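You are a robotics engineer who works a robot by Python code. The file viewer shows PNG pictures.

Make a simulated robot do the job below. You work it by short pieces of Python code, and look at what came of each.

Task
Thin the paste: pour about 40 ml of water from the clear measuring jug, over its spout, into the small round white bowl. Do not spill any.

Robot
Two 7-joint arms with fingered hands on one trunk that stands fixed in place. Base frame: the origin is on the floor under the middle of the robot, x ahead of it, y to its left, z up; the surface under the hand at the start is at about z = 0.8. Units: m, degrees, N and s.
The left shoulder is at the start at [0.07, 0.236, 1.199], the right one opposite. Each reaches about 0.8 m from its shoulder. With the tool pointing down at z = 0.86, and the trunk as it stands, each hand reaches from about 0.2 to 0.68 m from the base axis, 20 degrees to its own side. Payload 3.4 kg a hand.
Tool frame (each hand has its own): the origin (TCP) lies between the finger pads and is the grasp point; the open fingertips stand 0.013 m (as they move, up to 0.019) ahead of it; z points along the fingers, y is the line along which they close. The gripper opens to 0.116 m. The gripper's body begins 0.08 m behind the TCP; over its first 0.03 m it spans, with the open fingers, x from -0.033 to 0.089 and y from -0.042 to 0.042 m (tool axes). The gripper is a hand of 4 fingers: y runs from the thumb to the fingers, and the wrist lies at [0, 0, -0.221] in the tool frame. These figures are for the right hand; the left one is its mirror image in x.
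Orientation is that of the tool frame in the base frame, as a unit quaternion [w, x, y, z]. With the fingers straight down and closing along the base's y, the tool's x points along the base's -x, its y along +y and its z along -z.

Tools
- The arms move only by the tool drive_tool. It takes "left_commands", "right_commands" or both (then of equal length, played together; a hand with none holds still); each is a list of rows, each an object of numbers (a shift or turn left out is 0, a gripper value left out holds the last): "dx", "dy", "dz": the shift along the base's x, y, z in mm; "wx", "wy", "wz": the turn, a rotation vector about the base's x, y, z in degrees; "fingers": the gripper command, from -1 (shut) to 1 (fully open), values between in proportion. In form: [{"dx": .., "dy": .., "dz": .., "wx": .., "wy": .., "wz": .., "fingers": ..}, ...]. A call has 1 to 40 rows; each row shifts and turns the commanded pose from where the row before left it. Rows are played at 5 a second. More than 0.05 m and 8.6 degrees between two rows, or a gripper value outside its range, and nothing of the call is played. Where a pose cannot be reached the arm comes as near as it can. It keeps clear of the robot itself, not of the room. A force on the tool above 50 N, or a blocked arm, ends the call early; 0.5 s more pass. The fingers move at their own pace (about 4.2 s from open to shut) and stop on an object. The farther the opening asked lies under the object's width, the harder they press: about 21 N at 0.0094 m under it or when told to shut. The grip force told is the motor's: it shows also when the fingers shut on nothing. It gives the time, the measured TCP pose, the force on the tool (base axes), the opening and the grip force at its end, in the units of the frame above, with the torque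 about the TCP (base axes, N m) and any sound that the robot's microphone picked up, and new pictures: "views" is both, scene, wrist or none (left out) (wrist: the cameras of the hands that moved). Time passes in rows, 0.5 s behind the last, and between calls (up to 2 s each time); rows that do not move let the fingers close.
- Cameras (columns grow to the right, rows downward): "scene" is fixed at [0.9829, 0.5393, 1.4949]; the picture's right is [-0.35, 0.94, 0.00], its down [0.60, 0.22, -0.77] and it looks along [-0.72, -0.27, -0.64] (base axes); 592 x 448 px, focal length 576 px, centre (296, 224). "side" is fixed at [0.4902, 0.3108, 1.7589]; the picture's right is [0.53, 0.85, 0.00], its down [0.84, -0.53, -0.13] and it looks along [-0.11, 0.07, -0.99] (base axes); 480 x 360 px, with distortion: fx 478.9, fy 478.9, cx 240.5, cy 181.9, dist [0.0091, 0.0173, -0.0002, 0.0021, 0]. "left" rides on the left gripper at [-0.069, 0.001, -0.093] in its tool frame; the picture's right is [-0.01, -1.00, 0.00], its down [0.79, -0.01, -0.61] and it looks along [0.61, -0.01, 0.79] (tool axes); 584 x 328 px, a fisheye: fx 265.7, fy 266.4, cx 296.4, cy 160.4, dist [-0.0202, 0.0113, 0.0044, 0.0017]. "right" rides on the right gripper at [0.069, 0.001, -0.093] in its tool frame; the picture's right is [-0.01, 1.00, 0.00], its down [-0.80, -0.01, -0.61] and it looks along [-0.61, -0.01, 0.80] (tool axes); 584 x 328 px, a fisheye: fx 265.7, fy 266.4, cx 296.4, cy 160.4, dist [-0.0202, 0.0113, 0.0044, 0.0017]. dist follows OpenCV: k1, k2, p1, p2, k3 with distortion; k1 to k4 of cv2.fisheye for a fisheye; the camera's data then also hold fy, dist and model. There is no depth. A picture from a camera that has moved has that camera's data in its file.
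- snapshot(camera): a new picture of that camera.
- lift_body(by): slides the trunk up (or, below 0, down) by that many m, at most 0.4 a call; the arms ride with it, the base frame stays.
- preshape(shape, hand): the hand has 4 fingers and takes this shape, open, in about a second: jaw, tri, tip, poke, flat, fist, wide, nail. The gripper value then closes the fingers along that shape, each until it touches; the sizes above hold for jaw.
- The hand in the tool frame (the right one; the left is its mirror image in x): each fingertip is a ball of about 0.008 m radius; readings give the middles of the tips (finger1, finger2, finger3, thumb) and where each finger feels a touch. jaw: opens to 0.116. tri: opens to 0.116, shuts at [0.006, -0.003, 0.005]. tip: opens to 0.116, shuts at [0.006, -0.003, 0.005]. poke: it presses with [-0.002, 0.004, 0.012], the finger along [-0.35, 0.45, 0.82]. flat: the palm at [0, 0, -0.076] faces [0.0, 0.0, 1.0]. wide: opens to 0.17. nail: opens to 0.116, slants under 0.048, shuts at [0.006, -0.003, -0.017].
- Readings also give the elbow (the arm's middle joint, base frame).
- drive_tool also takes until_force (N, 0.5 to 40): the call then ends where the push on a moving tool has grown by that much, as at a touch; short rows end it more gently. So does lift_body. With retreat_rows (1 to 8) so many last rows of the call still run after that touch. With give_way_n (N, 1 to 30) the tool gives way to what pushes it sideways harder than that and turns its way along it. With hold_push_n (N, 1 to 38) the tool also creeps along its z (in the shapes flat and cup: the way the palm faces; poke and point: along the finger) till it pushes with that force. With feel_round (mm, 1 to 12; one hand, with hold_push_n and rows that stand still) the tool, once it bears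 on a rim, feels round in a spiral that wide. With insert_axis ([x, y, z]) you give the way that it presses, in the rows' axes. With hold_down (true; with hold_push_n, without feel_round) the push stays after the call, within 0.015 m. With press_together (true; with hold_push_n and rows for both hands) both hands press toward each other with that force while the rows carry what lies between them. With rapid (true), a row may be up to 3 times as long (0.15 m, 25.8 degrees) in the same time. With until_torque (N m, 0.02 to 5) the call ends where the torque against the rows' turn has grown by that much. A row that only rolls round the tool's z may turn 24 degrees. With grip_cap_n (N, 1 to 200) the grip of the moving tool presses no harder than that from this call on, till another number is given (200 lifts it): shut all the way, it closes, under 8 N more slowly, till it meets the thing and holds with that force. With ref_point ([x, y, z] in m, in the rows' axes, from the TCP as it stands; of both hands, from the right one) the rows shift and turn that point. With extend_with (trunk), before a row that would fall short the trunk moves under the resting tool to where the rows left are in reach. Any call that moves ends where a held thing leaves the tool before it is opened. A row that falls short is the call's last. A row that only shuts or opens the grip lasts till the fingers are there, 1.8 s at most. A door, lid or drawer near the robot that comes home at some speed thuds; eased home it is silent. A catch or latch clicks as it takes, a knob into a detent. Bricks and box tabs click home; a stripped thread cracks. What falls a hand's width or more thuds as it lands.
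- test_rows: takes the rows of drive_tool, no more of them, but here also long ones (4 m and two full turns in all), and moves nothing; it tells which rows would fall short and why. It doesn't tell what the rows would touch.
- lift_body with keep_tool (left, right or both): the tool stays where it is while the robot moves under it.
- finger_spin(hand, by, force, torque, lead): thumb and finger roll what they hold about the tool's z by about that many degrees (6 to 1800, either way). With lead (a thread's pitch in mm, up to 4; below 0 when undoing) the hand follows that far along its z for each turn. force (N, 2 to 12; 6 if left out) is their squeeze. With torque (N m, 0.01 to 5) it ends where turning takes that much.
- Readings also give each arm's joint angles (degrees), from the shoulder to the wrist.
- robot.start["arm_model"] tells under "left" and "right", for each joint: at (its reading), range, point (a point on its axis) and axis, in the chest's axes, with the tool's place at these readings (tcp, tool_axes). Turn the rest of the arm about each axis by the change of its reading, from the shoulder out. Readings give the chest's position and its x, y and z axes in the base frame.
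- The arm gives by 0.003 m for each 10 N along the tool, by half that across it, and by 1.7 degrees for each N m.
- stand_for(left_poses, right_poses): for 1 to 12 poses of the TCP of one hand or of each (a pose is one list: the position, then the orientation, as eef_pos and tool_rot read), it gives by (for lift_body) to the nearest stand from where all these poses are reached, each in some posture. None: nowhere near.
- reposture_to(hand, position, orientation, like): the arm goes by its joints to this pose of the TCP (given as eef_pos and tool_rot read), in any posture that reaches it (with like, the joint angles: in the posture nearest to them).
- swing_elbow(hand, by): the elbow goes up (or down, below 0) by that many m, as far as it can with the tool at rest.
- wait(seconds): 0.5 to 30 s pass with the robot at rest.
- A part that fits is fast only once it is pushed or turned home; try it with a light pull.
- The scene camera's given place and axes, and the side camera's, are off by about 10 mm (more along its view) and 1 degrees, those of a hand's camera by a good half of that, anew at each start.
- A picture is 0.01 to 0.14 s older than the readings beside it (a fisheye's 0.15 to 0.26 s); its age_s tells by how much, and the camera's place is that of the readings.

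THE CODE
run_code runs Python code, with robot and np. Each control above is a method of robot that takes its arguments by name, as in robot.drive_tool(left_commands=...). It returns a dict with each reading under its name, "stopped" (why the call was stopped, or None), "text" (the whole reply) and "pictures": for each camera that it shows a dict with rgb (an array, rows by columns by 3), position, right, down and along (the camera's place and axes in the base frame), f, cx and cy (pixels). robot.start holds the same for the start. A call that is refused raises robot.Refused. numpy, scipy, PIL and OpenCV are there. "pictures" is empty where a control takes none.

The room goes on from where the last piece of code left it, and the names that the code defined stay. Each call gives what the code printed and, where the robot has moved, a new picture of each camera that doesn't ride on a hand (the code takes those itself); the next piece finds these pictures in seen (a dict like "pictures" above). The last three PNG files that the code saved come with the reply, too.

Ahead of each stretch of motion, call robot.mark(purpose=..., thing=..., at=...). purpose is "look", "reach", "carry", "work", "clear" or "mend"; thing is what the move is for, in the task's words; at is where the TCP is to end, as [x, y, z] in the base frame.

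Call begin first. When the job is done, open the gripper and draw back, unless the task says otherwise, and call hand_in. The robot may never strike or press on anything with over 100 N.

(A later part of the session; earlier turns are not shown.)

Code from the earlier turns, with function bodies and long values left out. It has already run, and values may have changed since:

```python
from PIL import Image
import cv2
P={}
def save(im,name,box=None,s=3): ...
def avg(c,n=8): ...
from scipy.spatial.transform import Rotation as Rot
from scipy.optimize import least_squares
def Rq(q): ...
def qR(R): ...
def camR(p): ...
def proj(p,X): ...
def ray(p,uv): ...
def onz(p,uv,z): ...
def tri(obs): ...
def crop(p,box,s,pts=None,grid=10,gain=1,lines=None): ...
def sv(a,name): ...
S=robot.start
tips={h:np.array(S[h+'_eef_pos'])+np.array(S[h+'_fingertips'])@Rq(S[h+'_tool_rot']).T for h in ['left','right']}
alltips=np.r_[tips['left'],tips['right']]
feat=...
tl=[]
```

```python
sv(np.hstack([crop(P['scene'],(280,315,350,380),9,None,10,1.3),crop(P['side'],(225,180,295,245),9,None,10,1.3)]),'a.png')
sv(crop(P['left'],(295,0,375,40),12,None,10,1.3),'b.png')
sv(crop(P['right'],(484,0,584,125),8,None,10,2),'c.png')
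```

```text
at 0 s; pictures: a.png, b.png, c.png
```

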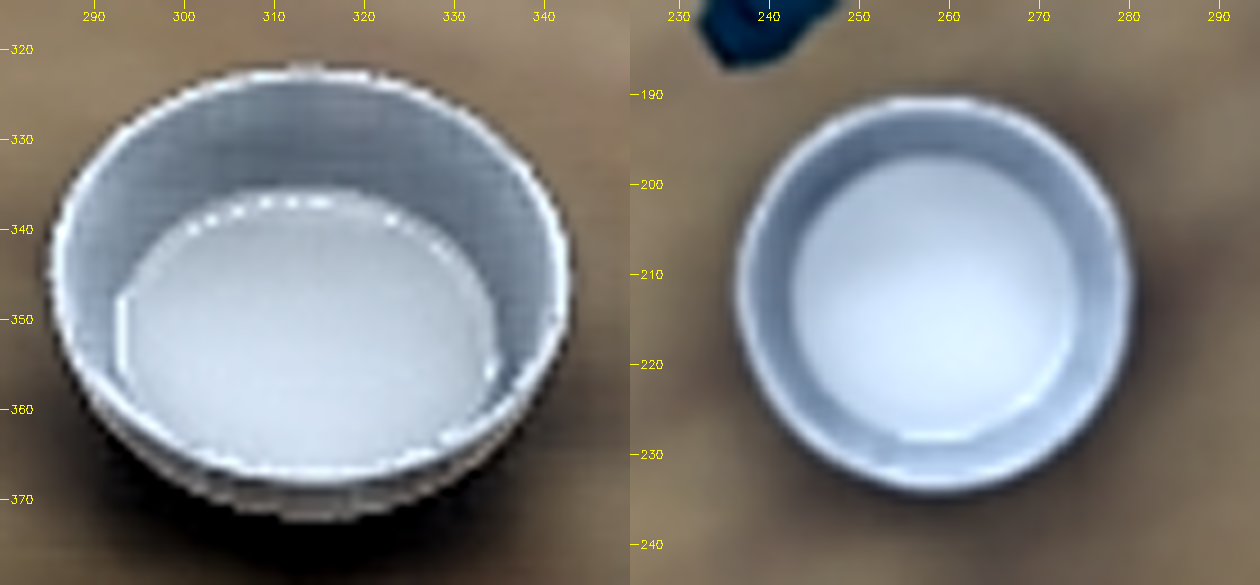

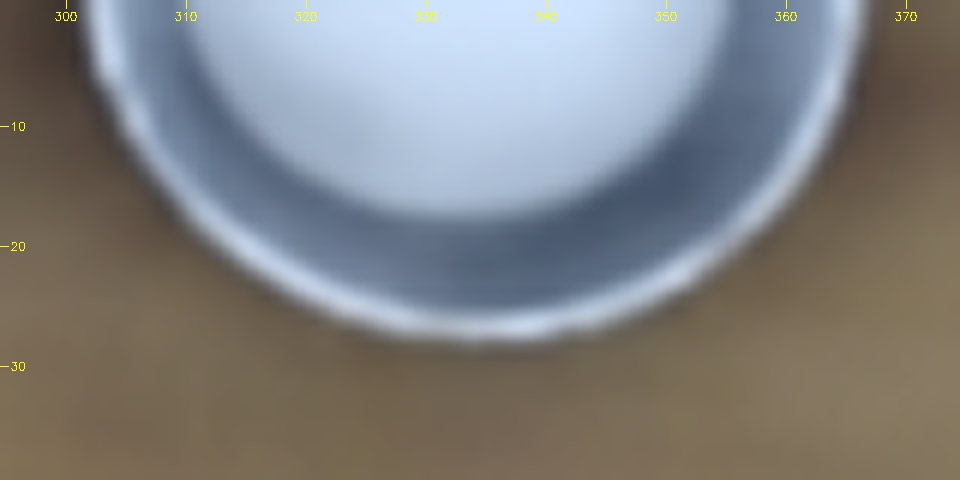

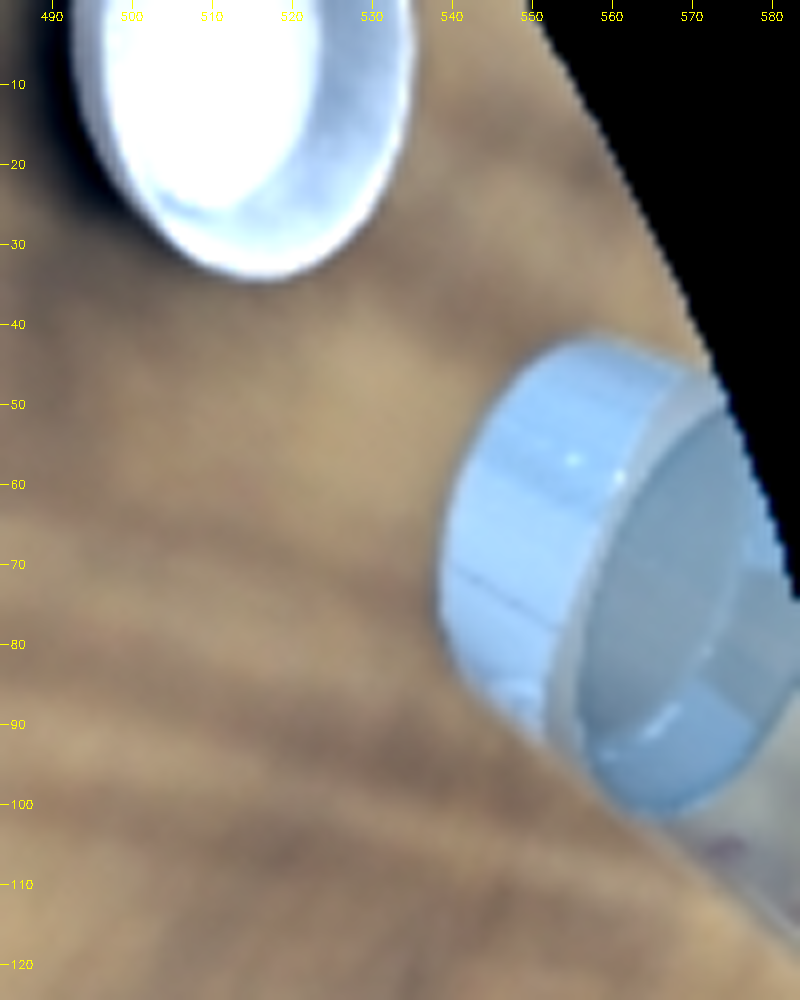

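```python
def un(pts,box,s,off=0): return [((x-off+.5)/s-.5+box[0],(y+.5)/s-.5+box[1]) for x,y in pts]
feat={
'stool':{'scene':(426.5,308.3),'side':(200.1,50.5),'left':(269.3,146.3)},
'fold':{'scene':(527.5,431.3),'side':(391.0,141.2),'left':(129.3,1.2)},
'grey':{'scene':(80,269.4),'side':(59.6,318.4),'left':(543.8,62.6)},
'green':{'side':(441.0,62.7),'left':(66.6,65.1)},
'brush':{'side':(402.2,263.5),'right':(533,136.5)},
}
known=[('scene',0,(422.5,204.8)),('scene',1,(429.3,187.3)),('scene',3,(316.3,182.7)),('scene',4,(105,213.3)),('scene',5,(86.5,231.5)),('scene',7,(17.5,191)),
('side',2,(223.7,159.7)),('side',3,(238.2,181.3)),('side',4,(144,341)),
('left',0,(154,115)),('left',1,(173,176)),('left',2,(416,178)),('left',3,(437,119)),
('right',4,(446,112)),('right',5,(426,173)),('right',6,(183,173)),('right',7,(163,110))]
circ={
'bowl':{'scene':un([(52,275),(70,197),(125,128),(205,83),(305,67),(405,81),(490,130),(552,205),(570,280),(545,365),(480,432),(400,472),(320,484),(230,472),(150,435),(85,365)],(280,315),9),
        'side':un([(736,290),(762,190),(835,120),(930,95),(1025,117),(1105,190),(1133,290),(1108,392),(1035,465),(935,493),(835,466),(762,392)],(225,180),9,630),
        'left':un([(90,10),(115,120),(190,228),(320,312),(490,343),(650,310),(770,218),(845,100),(864,10)],(295,0),12),
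        'right':un([(415,50),(405,140),(370,222),(320,268),(265,281),(200,265),(145,215),(110,135),(103,50)],(484,0),8)},
'paste':{'scene':un([(116,320),(135,260),(190,215),(250,194),(315,188),(385,203),(450,243),(490,300),(498,360)],(280,315),9),
        'side':un([(791,295),(812,220),(865,170),(930,155),(1000,172),(1058,222),(1079,295),(1060,375),(1005,426),(935,443),(860,424),(808,368)],(225,180),9,630),
        'left':un([(186,10),(215,100),(280,167),(370,207),(470,220),(570,200),(660,145),(715,70),(728,10)],(295,0),12)},
'rim':{'scene':un([(292,116),(340,93),(440,76),(560,86),(677,116),(790,183),(880,265),(932,340),(964,440),(950,545),(924,596),(848,677),(797,708),(708,738),(590,743),(480,725),(400,695)],(365,320),8),
       'side':un([(235,400),(290,322),(350,268),(405,234),(480,207),(560,198),(650,209),(730,238),(860,332),(920,422),(950,510),(960,600),(942,705),(895,795),(830,868),(760,912),(680,942)],(315,140),11)},
'water':{'scene':un([(200,555),(270,503),(340,480),(420,473),(510,487),(600,527),(690,598),(755,685),(788,780),(783,860),(750,945),(700,995),(310,1005),(230,945),(170,860),(138,770),(137,690),(160,610)],(365,320),8),
        'side':un([(270,392),(350,350),(440,334),(530,345),(620,388),(695,465),(740,555),(750,640),(733,740),(685,825),(615,888),(530,922),(440,927),(152,620),(165,720),(200,800)],(315,140),11),
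        'right':un([(725,408),(670,455),(625,530),(595,610),(580,690),(585,755),(615,802),(660,818),(720,792),(765,735)],(484,0),8)},
'bottom':{'scene':un([(170,720),(230,660),(310,620),(400,610),(490,628),(580,677),(660,755),(705,850)],(365,320),8),
        'side':un([(330,408),(410,398),(490,412),(570,452),(635,525),(667,610),(665,700),(630,790)],(315,140),11)},
}
cams=['scene','side','left','right']
def corr(p,d):
    q=dict(p); R0=camR(p); R=Rot.from_rotvec(d[3:]).as_matrix()@R0
    q['position']=p['position']+R0.T@d[:3]; q['right'],q['down'],q['along']=R; return q
th=np.linspace(0,2*np.pi,181)
def circle(c): return np.c_[c[0]+c[3]*np.cos(th),c[1]+c[3]*np.sin(th),c[2]+0*th]
def dcurve(uvs,pts):
    a=uvs[:-1];b=uvs[1:];out=[]
    for p_ in np.array(pts):
        t=np.clip(((p_-a)*(b-a)).sum(1)/((b-a)**2).sum(1),0,1); e=p_-(a+t[:,None]*(b-a)); n=np.hypot(*e.T); i=n.argmin(); d=(b-a)[i]
        out.append(n[i]*np.sign(d[0]*e[i,1]-d[1]*e[i,0]))
    return np.array(out)
fn=list(feat);cn=list(circ)
x0=np.r_[np.zeros(24),np.ravel([tri([(P[c],uv) for c,uv in feat[n].items()])[0] for n in fn]),[.45,.37,.84,.042],[.45,.37,.82,.03],[.53,.56,.95,.06],[.53,.56,.85,.05],[.53,.56,.803,.047]]
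def res(x):
    C={c:corr(P[c],x[6*i:6*i+6]) for i,c in enumerate(cams)}; r=[]
    for i,c in enumerate(cams):
        k=1 if i<2 else .55
        r+=list(x[6*i:6*i+3]/(np.array([.007,.007,.012])*k))+list(x[6*i+3:6*i+6]/(np.radians(.8)*k))
    for c,i,uv in known: r+=list((proj(C[c],alltips[i])[0]-uv)/(1.0 if c in cams[:2] else 2.5))
    F=x[24:24+3*len(fn)].reshape(-1,3)
    for n,X in zip(fn,F):
        for c,uv in feat[n].items(): r+=list((proj(C[c],X)[0]-uv)/.5)
    K=x[24+3*len(fn):].reshape(-1,4)
    for n,k in zip(cn,K):
        for c,pts in circ[n].items(): r+=list(dcurve(proj(C[c],circle(k)),pts)/.6)
    r+=list((K[0,:2]-K[1,:2])/.0003)+list((K[2,:2]-K[3,:2])/.0003)+list((K[2,:2]-K[4,:2])/.0003)
    r+=[(F[2,2]-F[3,2]-.002)/.003,(F[1,2]-F[3,2]-.003)/.003]
    return np.array(r)
sol=least_squares(res,x0,x_scale=.01); x=sol.x
print(sol.cost,len(sol.fun))
sd=np.sqrt(np.diag(np.linalg.inv(sol.jac.T@sol.jac)))
D={c:x[6*i:6*i+6] for i,c in enumerate(cams)}
C={c:corr(P[c],D[c]) for c in cams}
np.set_printoptions(suppress=True,precision=4,linewidth=150)
for c in cams: print(c,D[c][:3],np.degrees(D[c][3:]))
for n,X in zip(fn,x[24:39].reshape(-1,3)): print(n,X)
K=dict(zip(cn,x[39:].reshape(-1,4)))
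for n,s_ in zip(cn,sd[39:].reshape(-1,4)): print(n,K[n],s_)
allc=np.vstack([circle(k)[::2] for k in K.values()])
sv(crop(C['scene'],(275,310,525,448),5,proj(C['scene'],allc),10,1.5),'a.png')
sv(crop(C['side'],(225,140,415,245),7,proj(C['side'],allc),10,1.5),'b.png')
```

```text
1091.503759268308 262
scene [-0.007  -0.0131  0.0126] [-0.6147 -0.8022 -0.2608]
side [ 0.0032 -0.0034 -0.0004] [-0.109   0.6219 -0.7963]
left [ 0.0045  0.0012 -0.0035] [ 0.0545  0.3631 -0.0484]
right [-0.0021  0.0034 -0.0026] [-0.2467  0.1942  0.4364]
stool [-0.0516  0.5052  0.4473]
fold [0.4684 0.6756 0.8033]
grey [ 0.4099 -0.0683  0.8042]
green [0.388  0.8571 0.8019]
brush [0.6809 0.5532 0.804 ]
bowl [0.4464 0.3697 0.8292 0.0429] [0.0009 0.0006 0.0015 0.0002]
paste [0.4471 0.3709 0.858  0.0289] [0.0009 0.0006 0.0015 0.0002]
rim [0.5221 0.5383 0.9439 0.0588] [0.001  0.0008 0.0013 0.0002]
water [0.5223 0.5386 0.8519 0.0515] [0.001  0.0008 0.0016 0.0002]
bottom [0.5222 0.5382 0.8207 0.0462] [0.001  0.0009 0.0022 0.0006]
at 0 s; pictures: a.png, b.png
```

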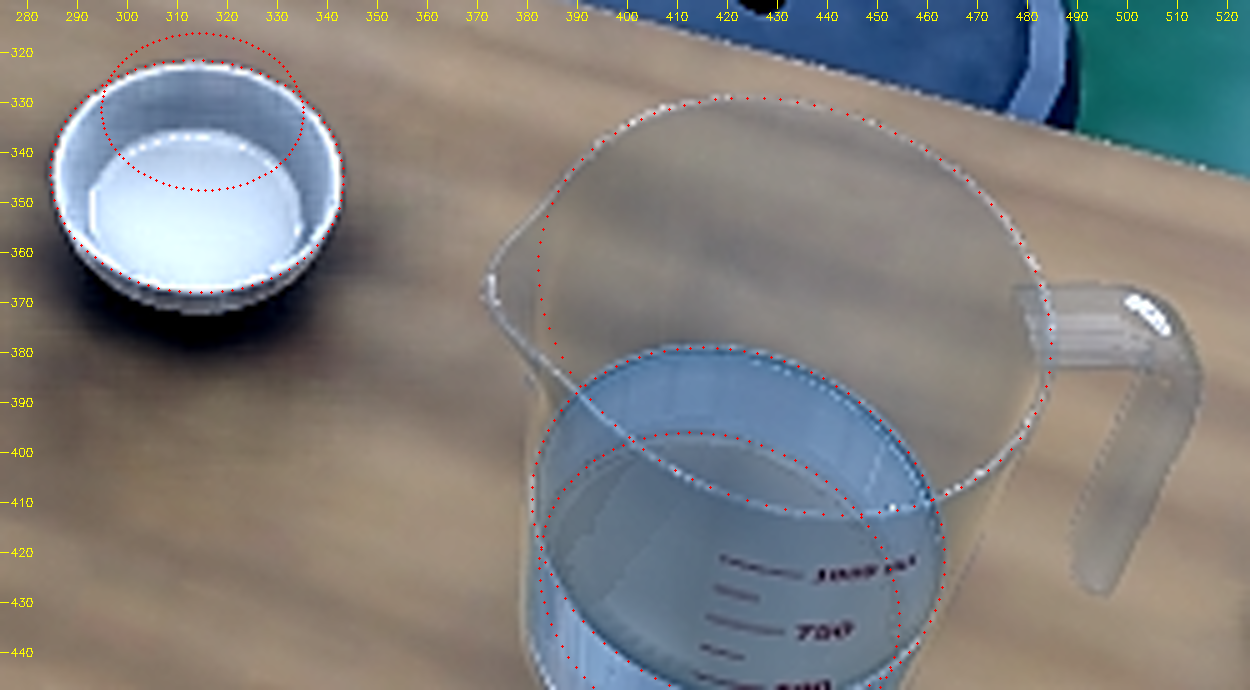

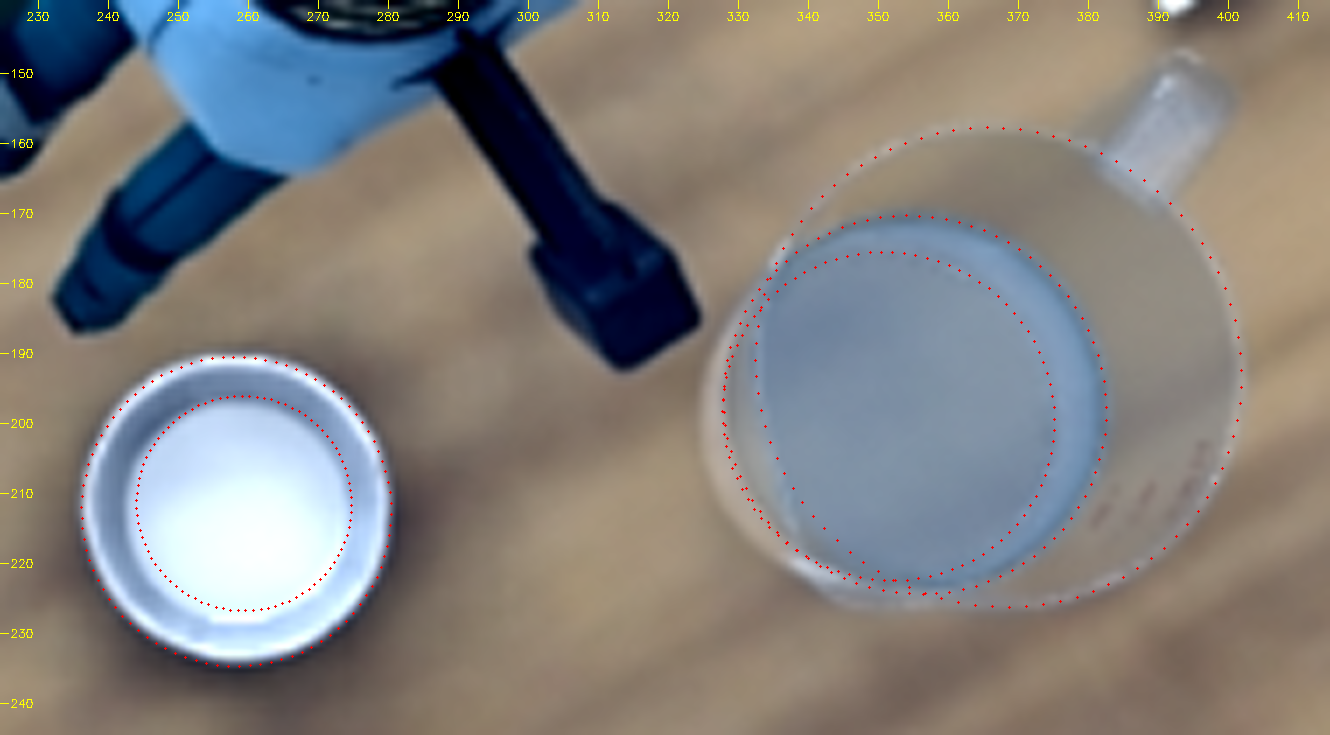

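```python
x1=x.copy(); x1[43:47]=[.446,.37,.808,.031]
sol=least_squares(res,x1,x_scale=.01); x=sol.x
print(sol.cost,len(sol.fun))
sd=np.sqrt(np.diag(np.linalg.inv(sol.jac.T@sol.jac)))
D={c:x[6*i:6*i+6] for i,c in enumerate(cams)}
C={c:corr(P[c],D[c]) for c in cams}
for c in cams: print(c,D[c][:3],np.degrees(D[c][3:]))
for n,X in zip(fn,x[24:39].reshape(-1,3)): print(n,X)
K=dict(zip(cn,x[39:].reshape(-1,4)))
for n,s_ in zip(cn,sd[39:].reshape(-1,4)): print(n,K[n],s_)
allc=np.vstack([circle(k)[::2] for k in K.values()])
sv(crop(C['scene'],(275,310,525,448),5,proj(C['scene'],allc),10,1.5),'a.png')
sv(crop(C['side'],(225,140,415,245),7,proj(C['side'],allc),10,1.5),'b.png')
sv(crop(C['right'],(484,0,584,125),8,proj(C['right'],allc),10,2),'c.png')
J=K['rim'][:2]
def pol(X): d=X[:2]-J; return np.array([np.hypot(*d)*1000,np.degrees(np.arctan2(d[1],d[0])),X[2]])
sc=lambda p:un([p],(365,320),8)[0]; si=lambda p:un([p],(315,140),11)[0]
for p_ in [(235,150),(180,215),(130,272),(90,315),(67,360),(66,385),(72,405),(95,440),(145,495),(205,550),(290,625),(365,675)]: print('scene rim',pol(onz(C['scene'],sc(p_),K['rim'][2])))
for p_ in [(203,560),(215,680),(240,780),(258,850),(275,895),(315,930),(370,950),(460,948),(580,950)]: print('side rim',pol(onz(C['side'],si(p_),K['rim'][2])))
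X,e=tri([(C['scene'],sc((66,385))),(C['side'],si((295,920)))]);print('spout',X,pol(X),e)
```

```text
36.392861260503864 262
scene [-0.003  -0.0137  0.0154] [-0.6165 -0.4891 -0.1948]
side [ 0.0017 -0.0032 -0.0004] [-0.0644  0.668  -0.4265]
left [ 0.0011  0.0001 -0.0034] [ 0.1574 -0.15    0.0792]
right [-0.0024  0.0033 -0.0027] [-0.2493  0.1199  0.5968]
stool [-0.0528  0.5003  0.4467]
fold [0.4665 0.6738 0.8044]
grey [ 0.4124 -0.0686  0.8061]
green [0.3851 0.8538 0.8027]
brush [0.6792 0.5528 0.8039]
bowl [0.4455 0.3688 0.8292 0.0426] [0.0009 0.0007 0.0015 0.0002]
paste [0.4457 0.3688 0.8112 0.0317] [0.0009 0.0007 0.0018 0.0003]
rim [0.5205 0.5372 0.9442 0.0586] [0.001  0.0008 0.0013 0.0002]
water [0.5206 0.5374 0.8523 0.0514] [0.001  0.0008 0.0016 0.0002]
bottom [0.5206 0.5371 0.8219 0.0458] [0.001  0.0009 0.0022 0.0006]
scene rim [  58.8135 -118.1607    0.9442]
scene rim [  58.2572 -102.4922    0.9442]
scene rim [ 61.4213 -89.5904   0.9442]
scene rim [ 65.8828 -81.1039   0.9442]
scene rim [ 69.0157 -73.8023   0.9442]
scene rim [ 69.4596 -70.1174   0.9442]
scene rim [ 69.0293 -67.2029   0.9442]
scene rim [ 66.9319 -61.8949   0.9442]
scene rim [ 63.019  -52.65     0.9442]
scene rim [ 59.7069 -42.0986   0.9442]
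scene rim [ 58.4355 -26.6725   0.9442]
scene rim [ 58.4267 -14.7675   0.9442]
side rim [  58.1282 -124.1619    0.9442]
side rim [  59.1709 -105.7956    0.9442]
side rim [ 62.3263 -91.0798   0.9442]
side rim [ 66.648  -82.0036   0.9442]
side rim [ 69.6213 -76.3665   0.9442]
side rim [ 69.7937 -69.765    0.9442]
side rim [ 67.6992 -62.5829   0.9442]
side rim [ 61.6241 -51.6175   0.9442]
side rim [ 58.4965 -34.3491   0.9442]
spout [0.5418 0.471  0.9409] [ 69.4549 -72.1462   0.9409] [array([-0.4,  0. ]), array([ 0.2, -0.2])]
at 0 s; pictures: a.png, b.png, c.png
```

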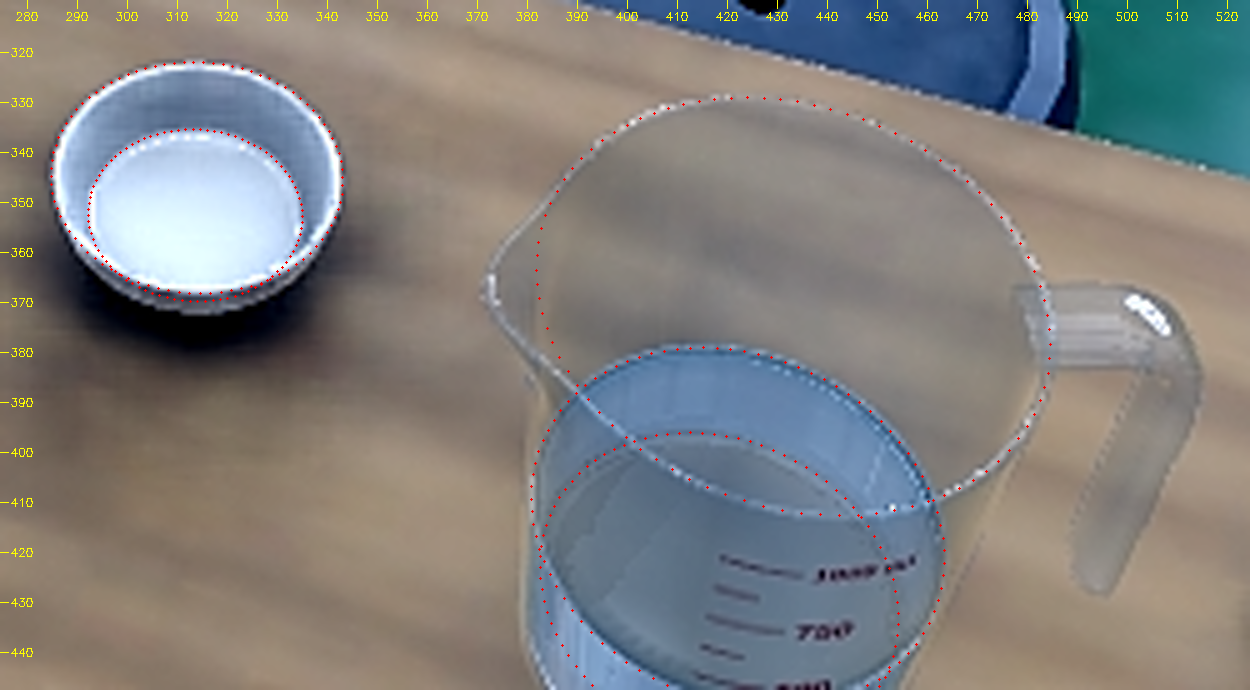

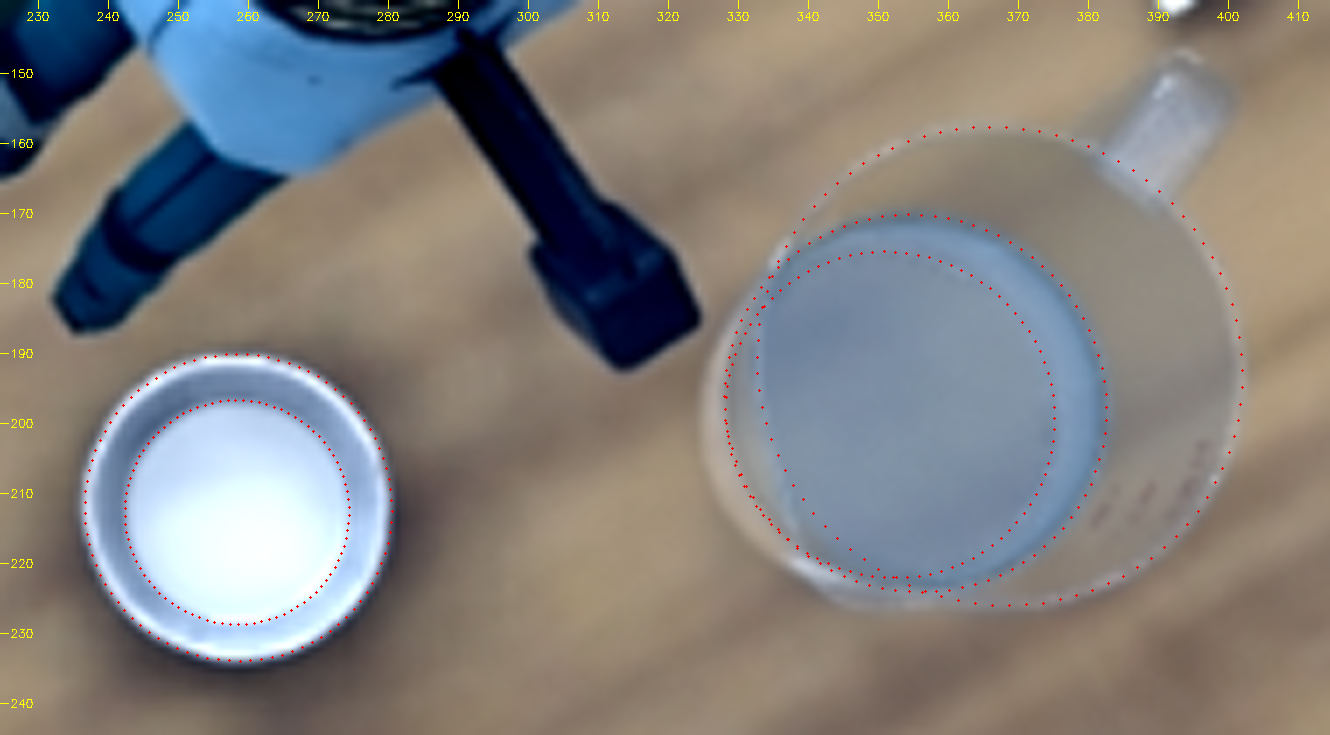

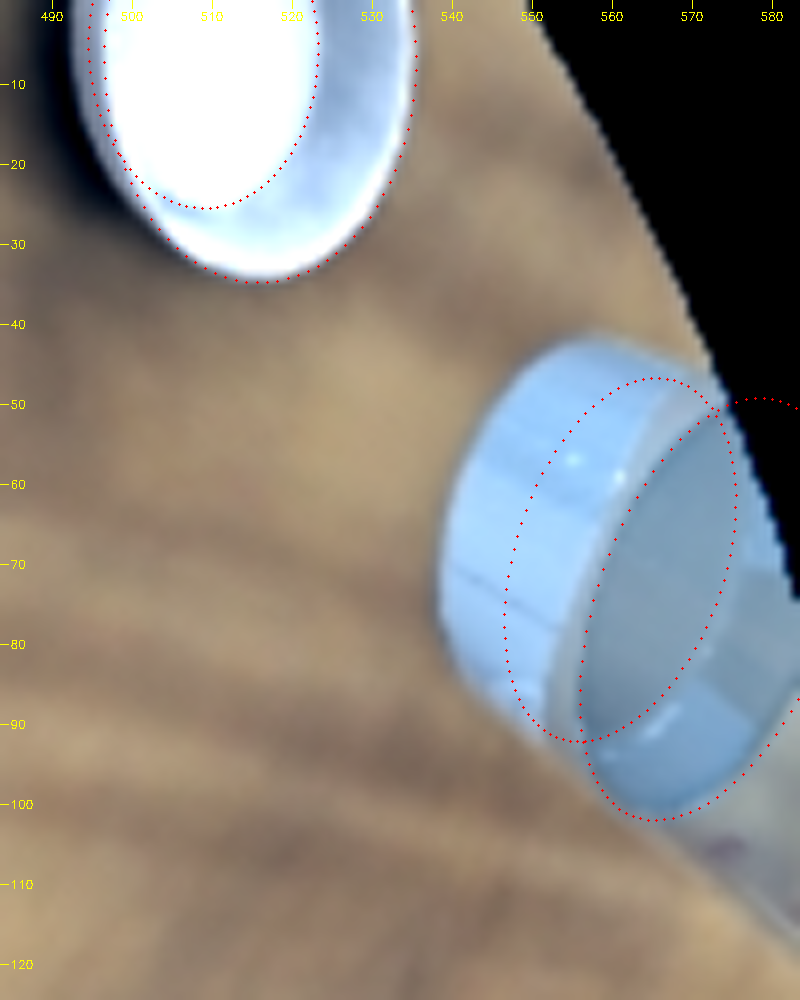

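```python
def onplane(p,uv,X0,n):
    d=ray(p,uv); return p['position']+d*((X0-p['position'])@n)/(d@n)
for p_ in [(738,238),(790,165),(835,105),(870,80),(900,95),(950,150),(905,230),(848,315)]:
    X=onz(C['side'],si(p_),0.93); print('side handle',pol(X))
ha=np.radians(108); hr=np.array([np.cos(ha),np.sin(ha),0]); ht=np.array([np.sin(ha),-np.cos(ha),0]); J3=np.r_[J,0]
for nm,p_,off in [('top far',(902,378),-.009),('top far',(1060,374),-.009),('near',(960,508),.009),('near',(1100,508),.009),('outer',(1203,520),0),('outer',(1170,640),0),('outer',(1100,780),0),('outer',(1055,868),0),('inner',(1105,525),0),('inner',(1050,630),0),('inner',(997,760),0),('end',(995,825),0),('end',(1030,872),0)]:
    X=onplane(C['scene'],sc(p_),J3+off*ht,ht); print(nm,((X-J3)@hr).round(4),X[2].round(4))
# scale marks on the cone
def oncone(p,uv):
    d=ray(p,uv); t=np.linspace(.5,1,5001); X=p['position']+t[:,None]*d
    f=np.hypot(*(X[:,:2]-J).T)-(0.0594-(0.9442-X[:,2])*0.072); i=np.argmax(f<0); return X[i]
for v,p_ in [(1000,(500,833)),(875,(460,870)),(750,(470,922)),(625,(435,965)),(500,(430,1012))]: print(v,pol(oncone(C['scene'],sc(p_))))
sv(crop(C['scene'],(470,355,525,440),12,None,10,3),'a.png')
sv(crop(C['side'],(365,140,410,185),20,None,10,4),'b.png')
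```

```text
side handle [ 62.7404 118.7474   0.93  ]
side handle [ 77.249  117.3501   0.93  ]
side handle [ 89.4153 116.3453   0.93  ]
side handle [ 95.8656 114.6941   0.93  ]
side handle [ 96.4751 111.5901   0.93  ]
side handle [ 94.3575 104.6931   0.93  ]
side handle [ 79.7823 102.3885   0.93  ]
side handle [63.4785 99.6829  0.93  ]
top far 0.0548 0.9374
top far 0.0774 0.9395
near 0.0607 0.9311
near 0.0806 0.9322
outer 0.1012 0.9178
outer 0.1035 0.8874
outer 0.1014 0.8496
outer 0.1 0.8244
inner 0.0872 0.9158
inner 0.085 0.889
inner 0.0844 0.8541
end 0.0879 0.836
end 0.0963 0.823
1000 [57.5134  7.4696  0.9187]
875 [56.6706  3.5743  0.9064]
750 [55.6815  6.8701  0.8927]
625 [54.6169  3.6556  0.8782]
500 [53.6386  4.7754  0.8643]
at 0 s; pictures: a.png, b.png
```

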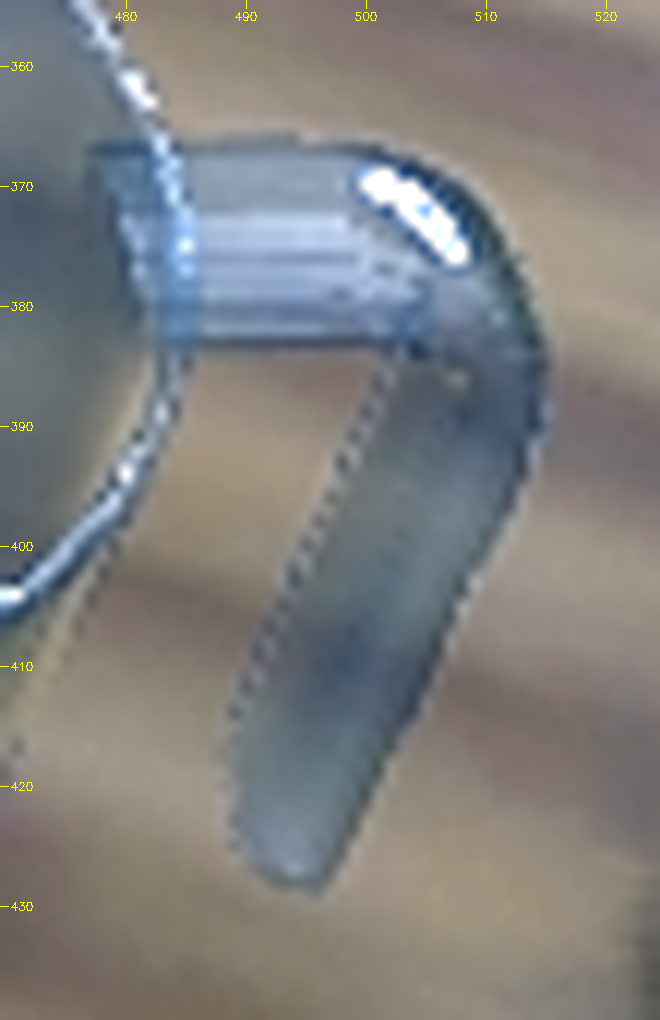

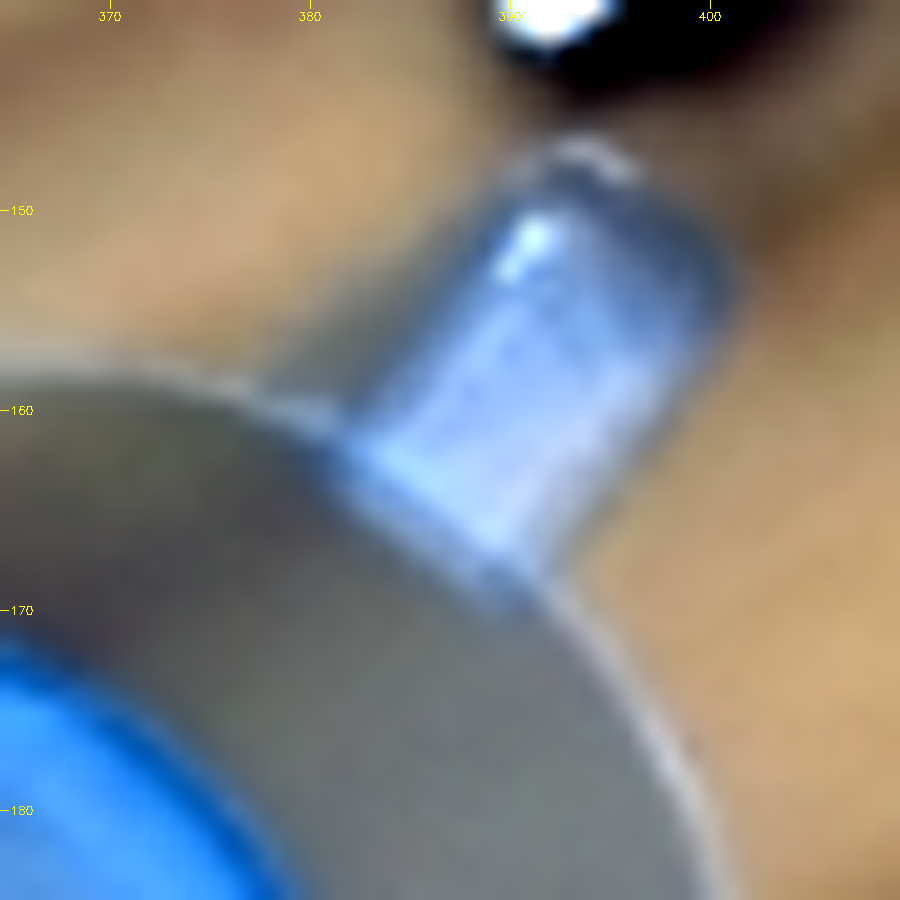

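```python
ZT=0.801
sa=np.radians(-71.3); sp=np.array([np.cos(sa),np.sin(sa),0]); up=np.array([0,0,1.]); ax=np.cross(up,sp)  # tilt about +ax tips the spout down
print('axis',ax)
# jug model (u toward the spout, v along the tilt axis, h up)
g=0.001
U,V_,H=np.meshgrid(np.arange(-.06,.071,g)+g/2,np.arange(-.06,.06,g)+g/2,np.arange(.002,.143,g)+g/2,indexing='ij')
rs=np.random.RandomState(0); U=U+rs.uniform(-g/2,g/2,U.shape); H=H+rs.uniform(-g/2,g/2,U.shape)
ph=np.abs(np.arctan2(V_,U)); rin=0.0514+(H-0.0513)*0.0705
bulge=0.011*np.exp(-(ph/np.radians(18))**2)*np.clip((H-0.113)/0.03,0,1)**1.5
m=np.hypot(U,V_)<rin+bulge; U,V_,H=U[m],V_[m],H[m]
for hh in [.0513,.0633,.0772,.0917,.1054,.1177]: print(hh,(H<hh).sum()/1000)
hs=np.linspace(.1,.143,44); prof=0.0514+(hs-0.0513)*0.0705+0.011*np.clip((hs-0.113)/0.03,0,1)**1.5
for t in range(54,76,2):
    a=np.radians(t); z=H*np.cos(a)-U*np.sin(a); zl=hs*np.cos(a)-prof*np.sin(a)
    print(t,(z<zl[-1]).sum()/1000,(z<zl.max()).sum()/1000,(z<.143*np.cos(a)-.058*np.sin(a)).sum()/1000)
print('table edge',onz(C['side'],(200,170),ZT),onz(C['side'],(400,47),ZT))
def toolR(az,pitch):
    az,pitch=np.radians([az,pitch]); z=np.array([np.cos(az)*np.cos(pitch),np.sin(az)*np.cos(pitch),-np.sin(pitch)]); y=np.array([-np.sin(az),np.cos(az),0]); return np.c_[np.cross(y,z),y,z]
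Rg=toolR(31,5); Pg=np.r_[J,0.876]-0.004*Rg[:,2]
def mkrows(poses,fing=None):
    rows=[]
    for i in range(1,len(poses)):
        d=(poses[i][0]-poses[i-1][0])*1000; w=np.degrees(Rot.from_matrix(poses[i][1]@poses[i-1][1].T).as_rotvec())
        r=dict(zip(['dx','dy','dz','wx','wy','wz'],[float(v) for v in np.r_[d,w]]))
        if fing is not None: r['fingers']=float(fing if np.isscalar(fing) else fing[i-1])
        rows.append(r)
    return rows
def slerp(R0,R1,s): return Rot.from_rotvec(Rot.from_matrix(R1@R0.T).as_rotvec()*s).as_matrix()@R0
ss=lambda t:(lambda t:t*t*(3-2*t))(np.clip(t,0,1))
def line(p0,R0,p1,R1,n): return [(p0+(p1-p0)*ss(i/n),slerp(R0,R1,ss(i/n))) for i in range(n+1)]
p0=np.array(S['left_eef_pos']);R0=Rq(S['left_tool_rot'])
Ppre=Pg-0.085*Rg[:,2]+[0,0,.006]
B=K['bowl'][:2]
lip0=np.r_[J,0.9435]+0.0695*sp
def pourpose(t,lip):
    Rt=Rot.from_rotvec(ax*np.radians(t)).as_matrix(); return (lip+Rt@(Pg-lip0),Rt@Rg)
lipP=np.r_[B,0.86]-0.012*sp
path=line(p0,R0,Ppre,Rg,8)+[(Pg,Rg),(Pg+[0,0,.03],Rg)]+[pourpose(30,lipP-0.02*sp+[0,0,.075]),pourpose(55,lipP+[0,0,.02]),pourpose(65,lipP),pourpose(75,lipP)]
print(Pg,Ppre,path[-2][0])
print(robot.test_rows(left_commands=mkrows(path))['text'])
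```

```text
axis [ 0.9472  0.3206 -0.    ]
0.0513 382.103
0.0633 483.398
0.0772 604.908
0.0917 736.361
0.1054 865.316
0.1177 985.065
54 390.781 390.781 516.73
56 344.119 344.119 470.883
58 299.6 299.6 425.396
60 257.249 258.225 381.092
62 217.453 221.316 338.099
64 180.261 188.271 296.852
66 145.874 158.88 257.656
68 114.551 132.55 220.3
70 86.077 108.838 185.036
72 61.077 87.753 152.075
74 39.491 68.848 121.266
table edge [0.3089 0.3159 0.801 ] [0.3119 0.8038 0.801 ]
[0.5171 0.5351 0.8763] [0.4445 0.4915 0.8898] [0.4091 0.464  0.8938]
left hand would fall short: row 5, 6, 7 (row 5: joint 5 at its end (1 is at the shoulder); short by 0.004 m and 1.0 degrees; another posture of the arm reaches the last pose; with extend_with the robot looks for a place from which the rows are in reach)
left fingertips at the last pose, as now bent (base frame): [[0.402, 0.454, 0.978], [0.388, 0.487, 0.968], [0.425, 0.465, 0.843], [0.44, 0.431, 0.854]]
at 0 s; pictures: scene, side
```

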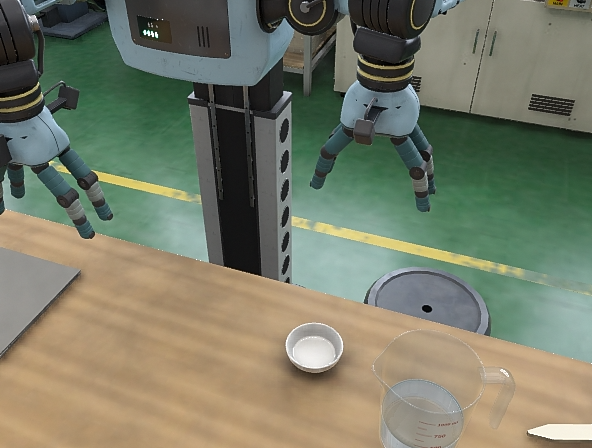

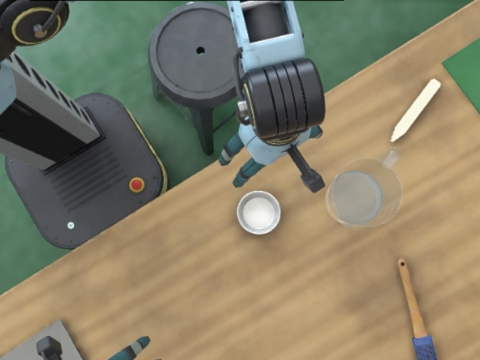

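```python
AM=S['arm_model']['left']; q0=np.array(AM['at']); rng=np.array(AM['range']); pts=np.array(AM['point']); axs=np.array(AM['axis']); axs/=np.linalg.norm(axs,axis=1)[:,None]
cp=np.array(S['chest position']); cA=np.array(S['chest axes']).T
def fk(q,dz=0):
    R=np.eye(3); t=np.zeros(3); Pj=[]
    for i in range(7):
        Pj.append(R@pts[i]+t)
        Ri=Rot.from_rotvec(axs[i]*np.radians(q[i]-q0[i])).as_matrix(); t=t+R@(pts[i]-Ri@pts[i]); R=R@Ri
    W=lambda v:cA@v+cp+[0,0,dz]
    return W(R@np.array(AM['tcp'])+t),cA@R@np.array(AM['tool_axes']).T,np.array([W(v) for v in Pj])
print(fk(q0)[0],fk(q0)[2][3])
def ik(p,R,qi,dz=0,w=1e-5):
    def f(q):
        a,b,_=fk(q,dz); return np.r_[a-p,.2*Rot.from_matrix(b@R.T).as_rotvec(),w*(q-qi)]
    s=least_squares(f,np.clip(qi,rng[:,0]+.1,rng[:,1]-.1),bounds=(rng[:,0],rng[:,1]),x_scale=50); return s.x,np.linalg.norm(s.fun[:6])
for nm,(p_,R_) in [('pre',(Ppre,Rg)),('g',(Pg,Rg)),('pour',pourpose(57,lipP+[0,0,.012]))]:
    print(nm); out=[]
    for i in range(24):
        q,e=ik(p_,R_,rs.uniform(rng[:,0],rng[:,1])*.7)
        if e<1e-3: out.append(np.r_[q.round(),fk(q)[2][3].round(3)])
    for o in sorted(out,key=lambda o:(o[5]>0,o[8])): print(o)
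q=q0.copy()
for p_,R_ in line(p0,R0,Ppre,Rg,16):
    q,e=ik(p_,R_,q); print(q.round(),round(e,4),fk(q)[2][3])
```

```text
[0.3835 0.4164 1.0941] [0.0875 0.4895 1.3041]
pre
[ 72.    -23.    133.    112.     44.    -77.    -36.      0.311   0.148   1.101]
[ -7.    -23.     47.    111.     66.    -20.     13.      0.057   0.148   0.939]
[ -7.    -23.     47.    111.     66.    -20.     13.      0.057   0.148   0.939]
[-21.     -7.     31.    112.      5.     -5.     90.     -0.004   0.219   0.935]
[-22.     -4.     29.    112.    -21.     -6.    119.     -0.01    0.231   0.937]
[-24.     -0.     26.    112.    -45.     -8.    145.     -0.019   0.248   0.94 ]
[ -31.      68.     -16.     111.     -54.     -64.    -145.       0.037    0.486    1.092]
[  -8.      79.     -46.     111.     -47.     -73.    -137.       0.08     0.5      1.126]
[  -4.      80.     -50.     111.     -47.     -74.    -137.       0.083    0.501    1.128]
[  19.      82.     -75.     112.     -45.     -77.    -134.       0.098    0.502    1.139]
[ -18.     -11.      34.     111.    -138.       8.    -131.       0.01     0.199    0.934]
[ -20.      -8.      32.     111.    -164.       6.    -102.      -0.001    0.214    0.935]
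[ -20.      -8.      32.     111.    -164.       6.    -102.      -0.001    0.214    0.935]
[-23.     -2.     28.    111.    145.      7.    -46.     -0.015   0.239   0.938]
[-29.     11.     20.    111.    115.     17.     -6.     -0.035   0.296   0.953]
[-34.     30.     10.    111.    114.     34.     12.     -0.038   0.379   0.991]
[-35.     32.      9.    111.    114.     35.     13.     -0.037   0.383   0.994]
[-35.     33.      9.    111.    114.     36.     14.     -0.037   0.387   0.996]
[ -0.     80.    -55.    111.    134.     74.     44.      0.086   0.501   1.131]
[  47.      82.    -105.     111.     138.      79.      49.       0.113    0.502    1.149]
[  9.     81.    -65.    111.    135.     76.     45.      0.093   0.502   1.135]
[ 20.     82.    -77.    111.    136.     77.     46.      0.099   0.502   1.139]
g
[ 21.    -21.     67.     93.     64.    -31.     -5.      0.176   0.164   0.956]
[-4.     0.    33.    93.    29.    -5.    63.     0.075  0.254  0.925]
[-4.     1.    33.    93.    24.    -5.    69.     0.074  0.256  0.926]
[-4.     1.    33.    93.    21.    -5.    72.     0.073  0.257  0.926]
[ -7.      5.     29.     93.    -19.     -5.    117.      0.064   0.272   0.927]
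[ -7.      6.     28.     93.    -29.     -5.    128.      0.062   0.277   0.928]
[ -9.      9.     26.     93.    -47.     -7.    148.      0.056   0.289   0.93 ]
[ -12.      58.     -20.      93.     -55.     -48.    -149.       0.066    0.463    1.046]
[  -2.      66.     -36.      93.     -50.     -55.    -142.       0.088    0.48     1.074]
[   8.      71.     -51.      93.     -47.     -59.    -138.       0.104    0.486    1.092]
[  12.      72.     -56.      93.     -46.     -60.    -137.       0.109    0.488    1.097]
[  47.      74.     -98.      93.     -40.     -66.    -129.       0.142    0.491    1.127]
[  -5.       2.      32.      93.    -164.       5.    -102.       0.072    0.259    0.926]
[ -8.      7.     27.     93.    144.      6.    -45.      0.06    0.28    0.929]
[-10.     13.     22.     93.    121.     10.    -15.      0.048   0.306   0.935]
[-16.     32.      7.     93.    115.     26.     11.      0.035   0.382   0.97 ]
[ 17.     73.    -62.     93.    135.     61.     44.      0.114   0.489   1.102]
pour
[ 64.    -23.    137.    108.     61.    -91.    -94.      0.295   0.147   1.069]
[ -17.     -23.      43.     108.     131.     -24.    -102.       0.014    0.147    0.946]
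[ -17.     -23.      43.     108.     131.     -24.    -102.       0.014    0.147    0.946]
[ -17.     -23.      43.     108.     131.     -24.    -102.       0.014    0.147    0.946]
[  72.     -14.     147.     108.      51.    -100.    -100.       0.319    0.186    1.093]
[ -30.      -5.      26.     108.    -161.     -19.    -156.      -0.043    0.225    0.949]
[-38.     49.     -9.    108.    -84.    -62.    164.     -0.021   0.438   1.038]
[-37.     52.    -12.    108.    -81.    -66.    165.     -0.011   0.448   1.046]
[-32.     61.    -21.    108.    -75.    -74.    166.      0.016   0.469   1.065]
[-28.     -9.     29.    108.      3.     18.     37.     -0.034   0.207   0.947]
[-30.     -4.     25.    108.     23.     19.     21.     -0.046   0.231   0.95 ]
[-32.      1.     22.    108.     37.     21.     10.     -0.053   0.25    0.954]
[-34.      7.     18.    108.     52.     26.     -1.     -0.06    0.278   0.961]
[-35.     10.     16.    108.     57.     28.     -4.     -0.062   0.289   0.965]
[-36.     13.     14.    108.     63.     31.     -8.     -0.064   0.305   0.97 ]
[-38.     47.     -7.    108.     95.     61.    -16.     -0.025   0.433   1.034]
[-37.     53.    -13.    108.    100.     67.    -15.     -0.008   0.451   1.048]
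[ -8.     73.    -54.    108.    116.     87.     -8.      0.072   0.491   1.098]
[ 24.     76.    -90.    108.    123.     94.     -5.      0.108   0.494   1.114]
[  5. 112.   2. 109. -67.  89. -72.] 0.0 [0.0903 0.4892 1.3042]
[  6. 111.   1. 110. -68.  89. -71.] 0.0 [0.0878 0.4905 1.3015]
[ 11. 110.  -4. 112. -71.  86. -70.] 0.0 [0.0801 0.4928 1.2967]
[ 18. 112. -12. 116. -73.  80. -68.] 0.0 [0.0676 0.4922 1.2987]
[ 23. 115. -22. 120. -77.  71. -65.] 0.0 [0.0526 0.4885 1.3065]
[ 27. 118. -30. 125. -83.  61. -60.] 0.0 [0.0388 0.4835 1.3149]
[ 29. 121. -37. 130. -93.  50. -51.] 0.0 [0.0292 0.4795 1.3203]
[  31.  121.  -46.  134. -112.   43.  -37.] 0.0 [0.0239 0.4815 1.3142]
[  36.  117.  -57.  137. -136.   42.  -19.] 0.0 [0.0213 0.4895 1.2938]
[  40.  113.  -69.  137. -161.   44.   -1.] 0.0 [0.0249 0.4975 1.2706]
[ 137.  140. -147.  135. -164.   53.  -54.] 0.0056 [-0.0478  0.4226  1.0362]
[ 138.  147. -147.  131. -164.   42.  -59.] 0.0237 [-0.0602  0.3977  1.0198]
[ 136.  147. -147.  127. -164.   32.  -58.] 0.0415 [-0.0656  0.3977  1.0238]
[ 135.  147. -147.  123. -164.   24.  -57.] 0.0572 [-0.0687  0.3977  1.0262]
[ 135.  147. -147.  120. -164.   19.  -57.] 0.0697 [-0.07    0.3977  1.0273]
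[ 135.  147. -147.  118. -164.   16.  -57.] 0.078 [-0.0705  0.3977  1.0276]
[ 135.  147. -147.  118. -164.   15.  -57.] 0.0809 [-0.0706  0.3977  1.0277]
at 0 s; pictures: none, as the robot has not moved
```

```python
qA,e=ik(Ppre,Rg,np.array([-34,30,10,111,114,34,12.])); print(qA,e)
for s in np.linspace(0,1,11):
    q=q0+(qA-q0)*s; p_,R_,Pj=fk(q); ln=p0+(Ppre-p0)*np.clip((p_-p0)@(Ppre-p0)/((Ppre-p0)@(Ppre-p0)),0,1)
    print(round(s,1),p_,R_[:,2],'wrist',Pj[5],'elbow',Pj[3],np.linalg.norm(p_-ln).round(3))
r=robot.test_rows(left_commands=mkrows(path)); print({k:v for k,v in r.items() if k!='pictures'})
```

```text
[-34.2186  30.0648   9.8404 111.4561 113.6394  33.8265  12.0313] 2.979668473976731e-08
0.0 [0.3835 0.4164 1.0941] [ 0.0019  0.001  -1.    ] wrist [0.3831 0.4162 1.3156] elbow [0.0875 0.4895 1.3041] 0.004
0.1 [0.3765 0.3238 1.0741] [-0.0652 -0.4523 -0.8895] wrist [0.3909 0.424  1.2711] elbow [0.0961 0.5013 1.266 ] 0.096
0.2 [0.3726 0.2508 1.0961] [-0.0965 -0.8057 -0.5845] wrist [0.3939 0.4293 1.2255] elbow [0.0994 0.5078 1.226 ] 0.168
0.3 [0.3803 0.2137 1.1434] [-0.0528 -0.9851 -0.1638] wrist [0.392  0.4319 1.1796] elbow [0.0972 0.5089 1.1856] 0.211
0.4 [0.4023 0.2189 1.1928] [ 0.0771 -0.9612  0.265 ] wrist [0.3851 0.4318 1.1341] elbow [0.0894 0.5046 1.146 ] 0.224
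0.5 [0.4341 0.2619 1.222 ] [ 0.2732 -0.7546  0.5966] wrist [0.3735 0.4291 1.0898] elbow [0.0765 0.495  1.1086] 0.209
0.6 [0.4664 0.3289 1.2152] [ 0.4924 -0.4281  0.7578] wrist [0.3573 0.4237 1.0474] elbow [0.059  0.4802 1.0746] 0.172
0.7 [0.4887 0.4009 1.1681] [ 0.6855 -0.0675  0.725 ] wrist [0.3368 0.4158 1.0076] elbow [0.0377 0.4606 1.045 ] 0.129
0.8 [0.4931 0.4593 1.0875] [0.8146 0.2432 0.5266] wrist [0.3126 0.4055 0.9709] elbow [0.0135 0.4365 1.0207] 0.105
0.9 [0.4772 0.491  0.9886] [0.8663 0.4439 0.229 ] wrist [0.2853 0.3928 0.9379] elbow [-0.0122  0.4085  1.0023] 0.065
1.0 [0.4445 0.4915 0.8898] [ 0.8539  0.5131 -0.0872] wrist [0.2553 0.3779 0.9091] elbow [-0.0385  0.377   0.9903] 0.0
{'stopped': None, 'text': 'left hand would fall short: row 5, 6, 7 (row 5: joint 5 at its end (1 is at the shoulder); short by 0.004 m and 1.0 degrees; another posture of the arm reaches the last pose; with extend_with the robot looks for a place from which the rows are in reach)\nleft fingertips at the last pose, as now bent (base frame): [[0.402, 0.454, 0.978], [0.388, 0.487, 0.968], [0.425, 0.465, 0.843], [0.44, 0.431, 0.854]]', 'left hand would fall short': 'row 5, 6, 7 (row 5: joint 5 at its end (1 is at the shoulder); short by 0.004 m and 1.0 degrees; another posture of the arm reaches the last pose; with extend_with the robot looks for a place from which the rows are in reach)', 'left fingertips at the last pose, as now bent (base frame)': [[0.402, 0.454, 0.978], [0.388, 0.487, 0.968], [0.425, 0.465, 0.843], [0.44, 0.431, 0.854]]}
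at 0 s; pictures: scene, side
```

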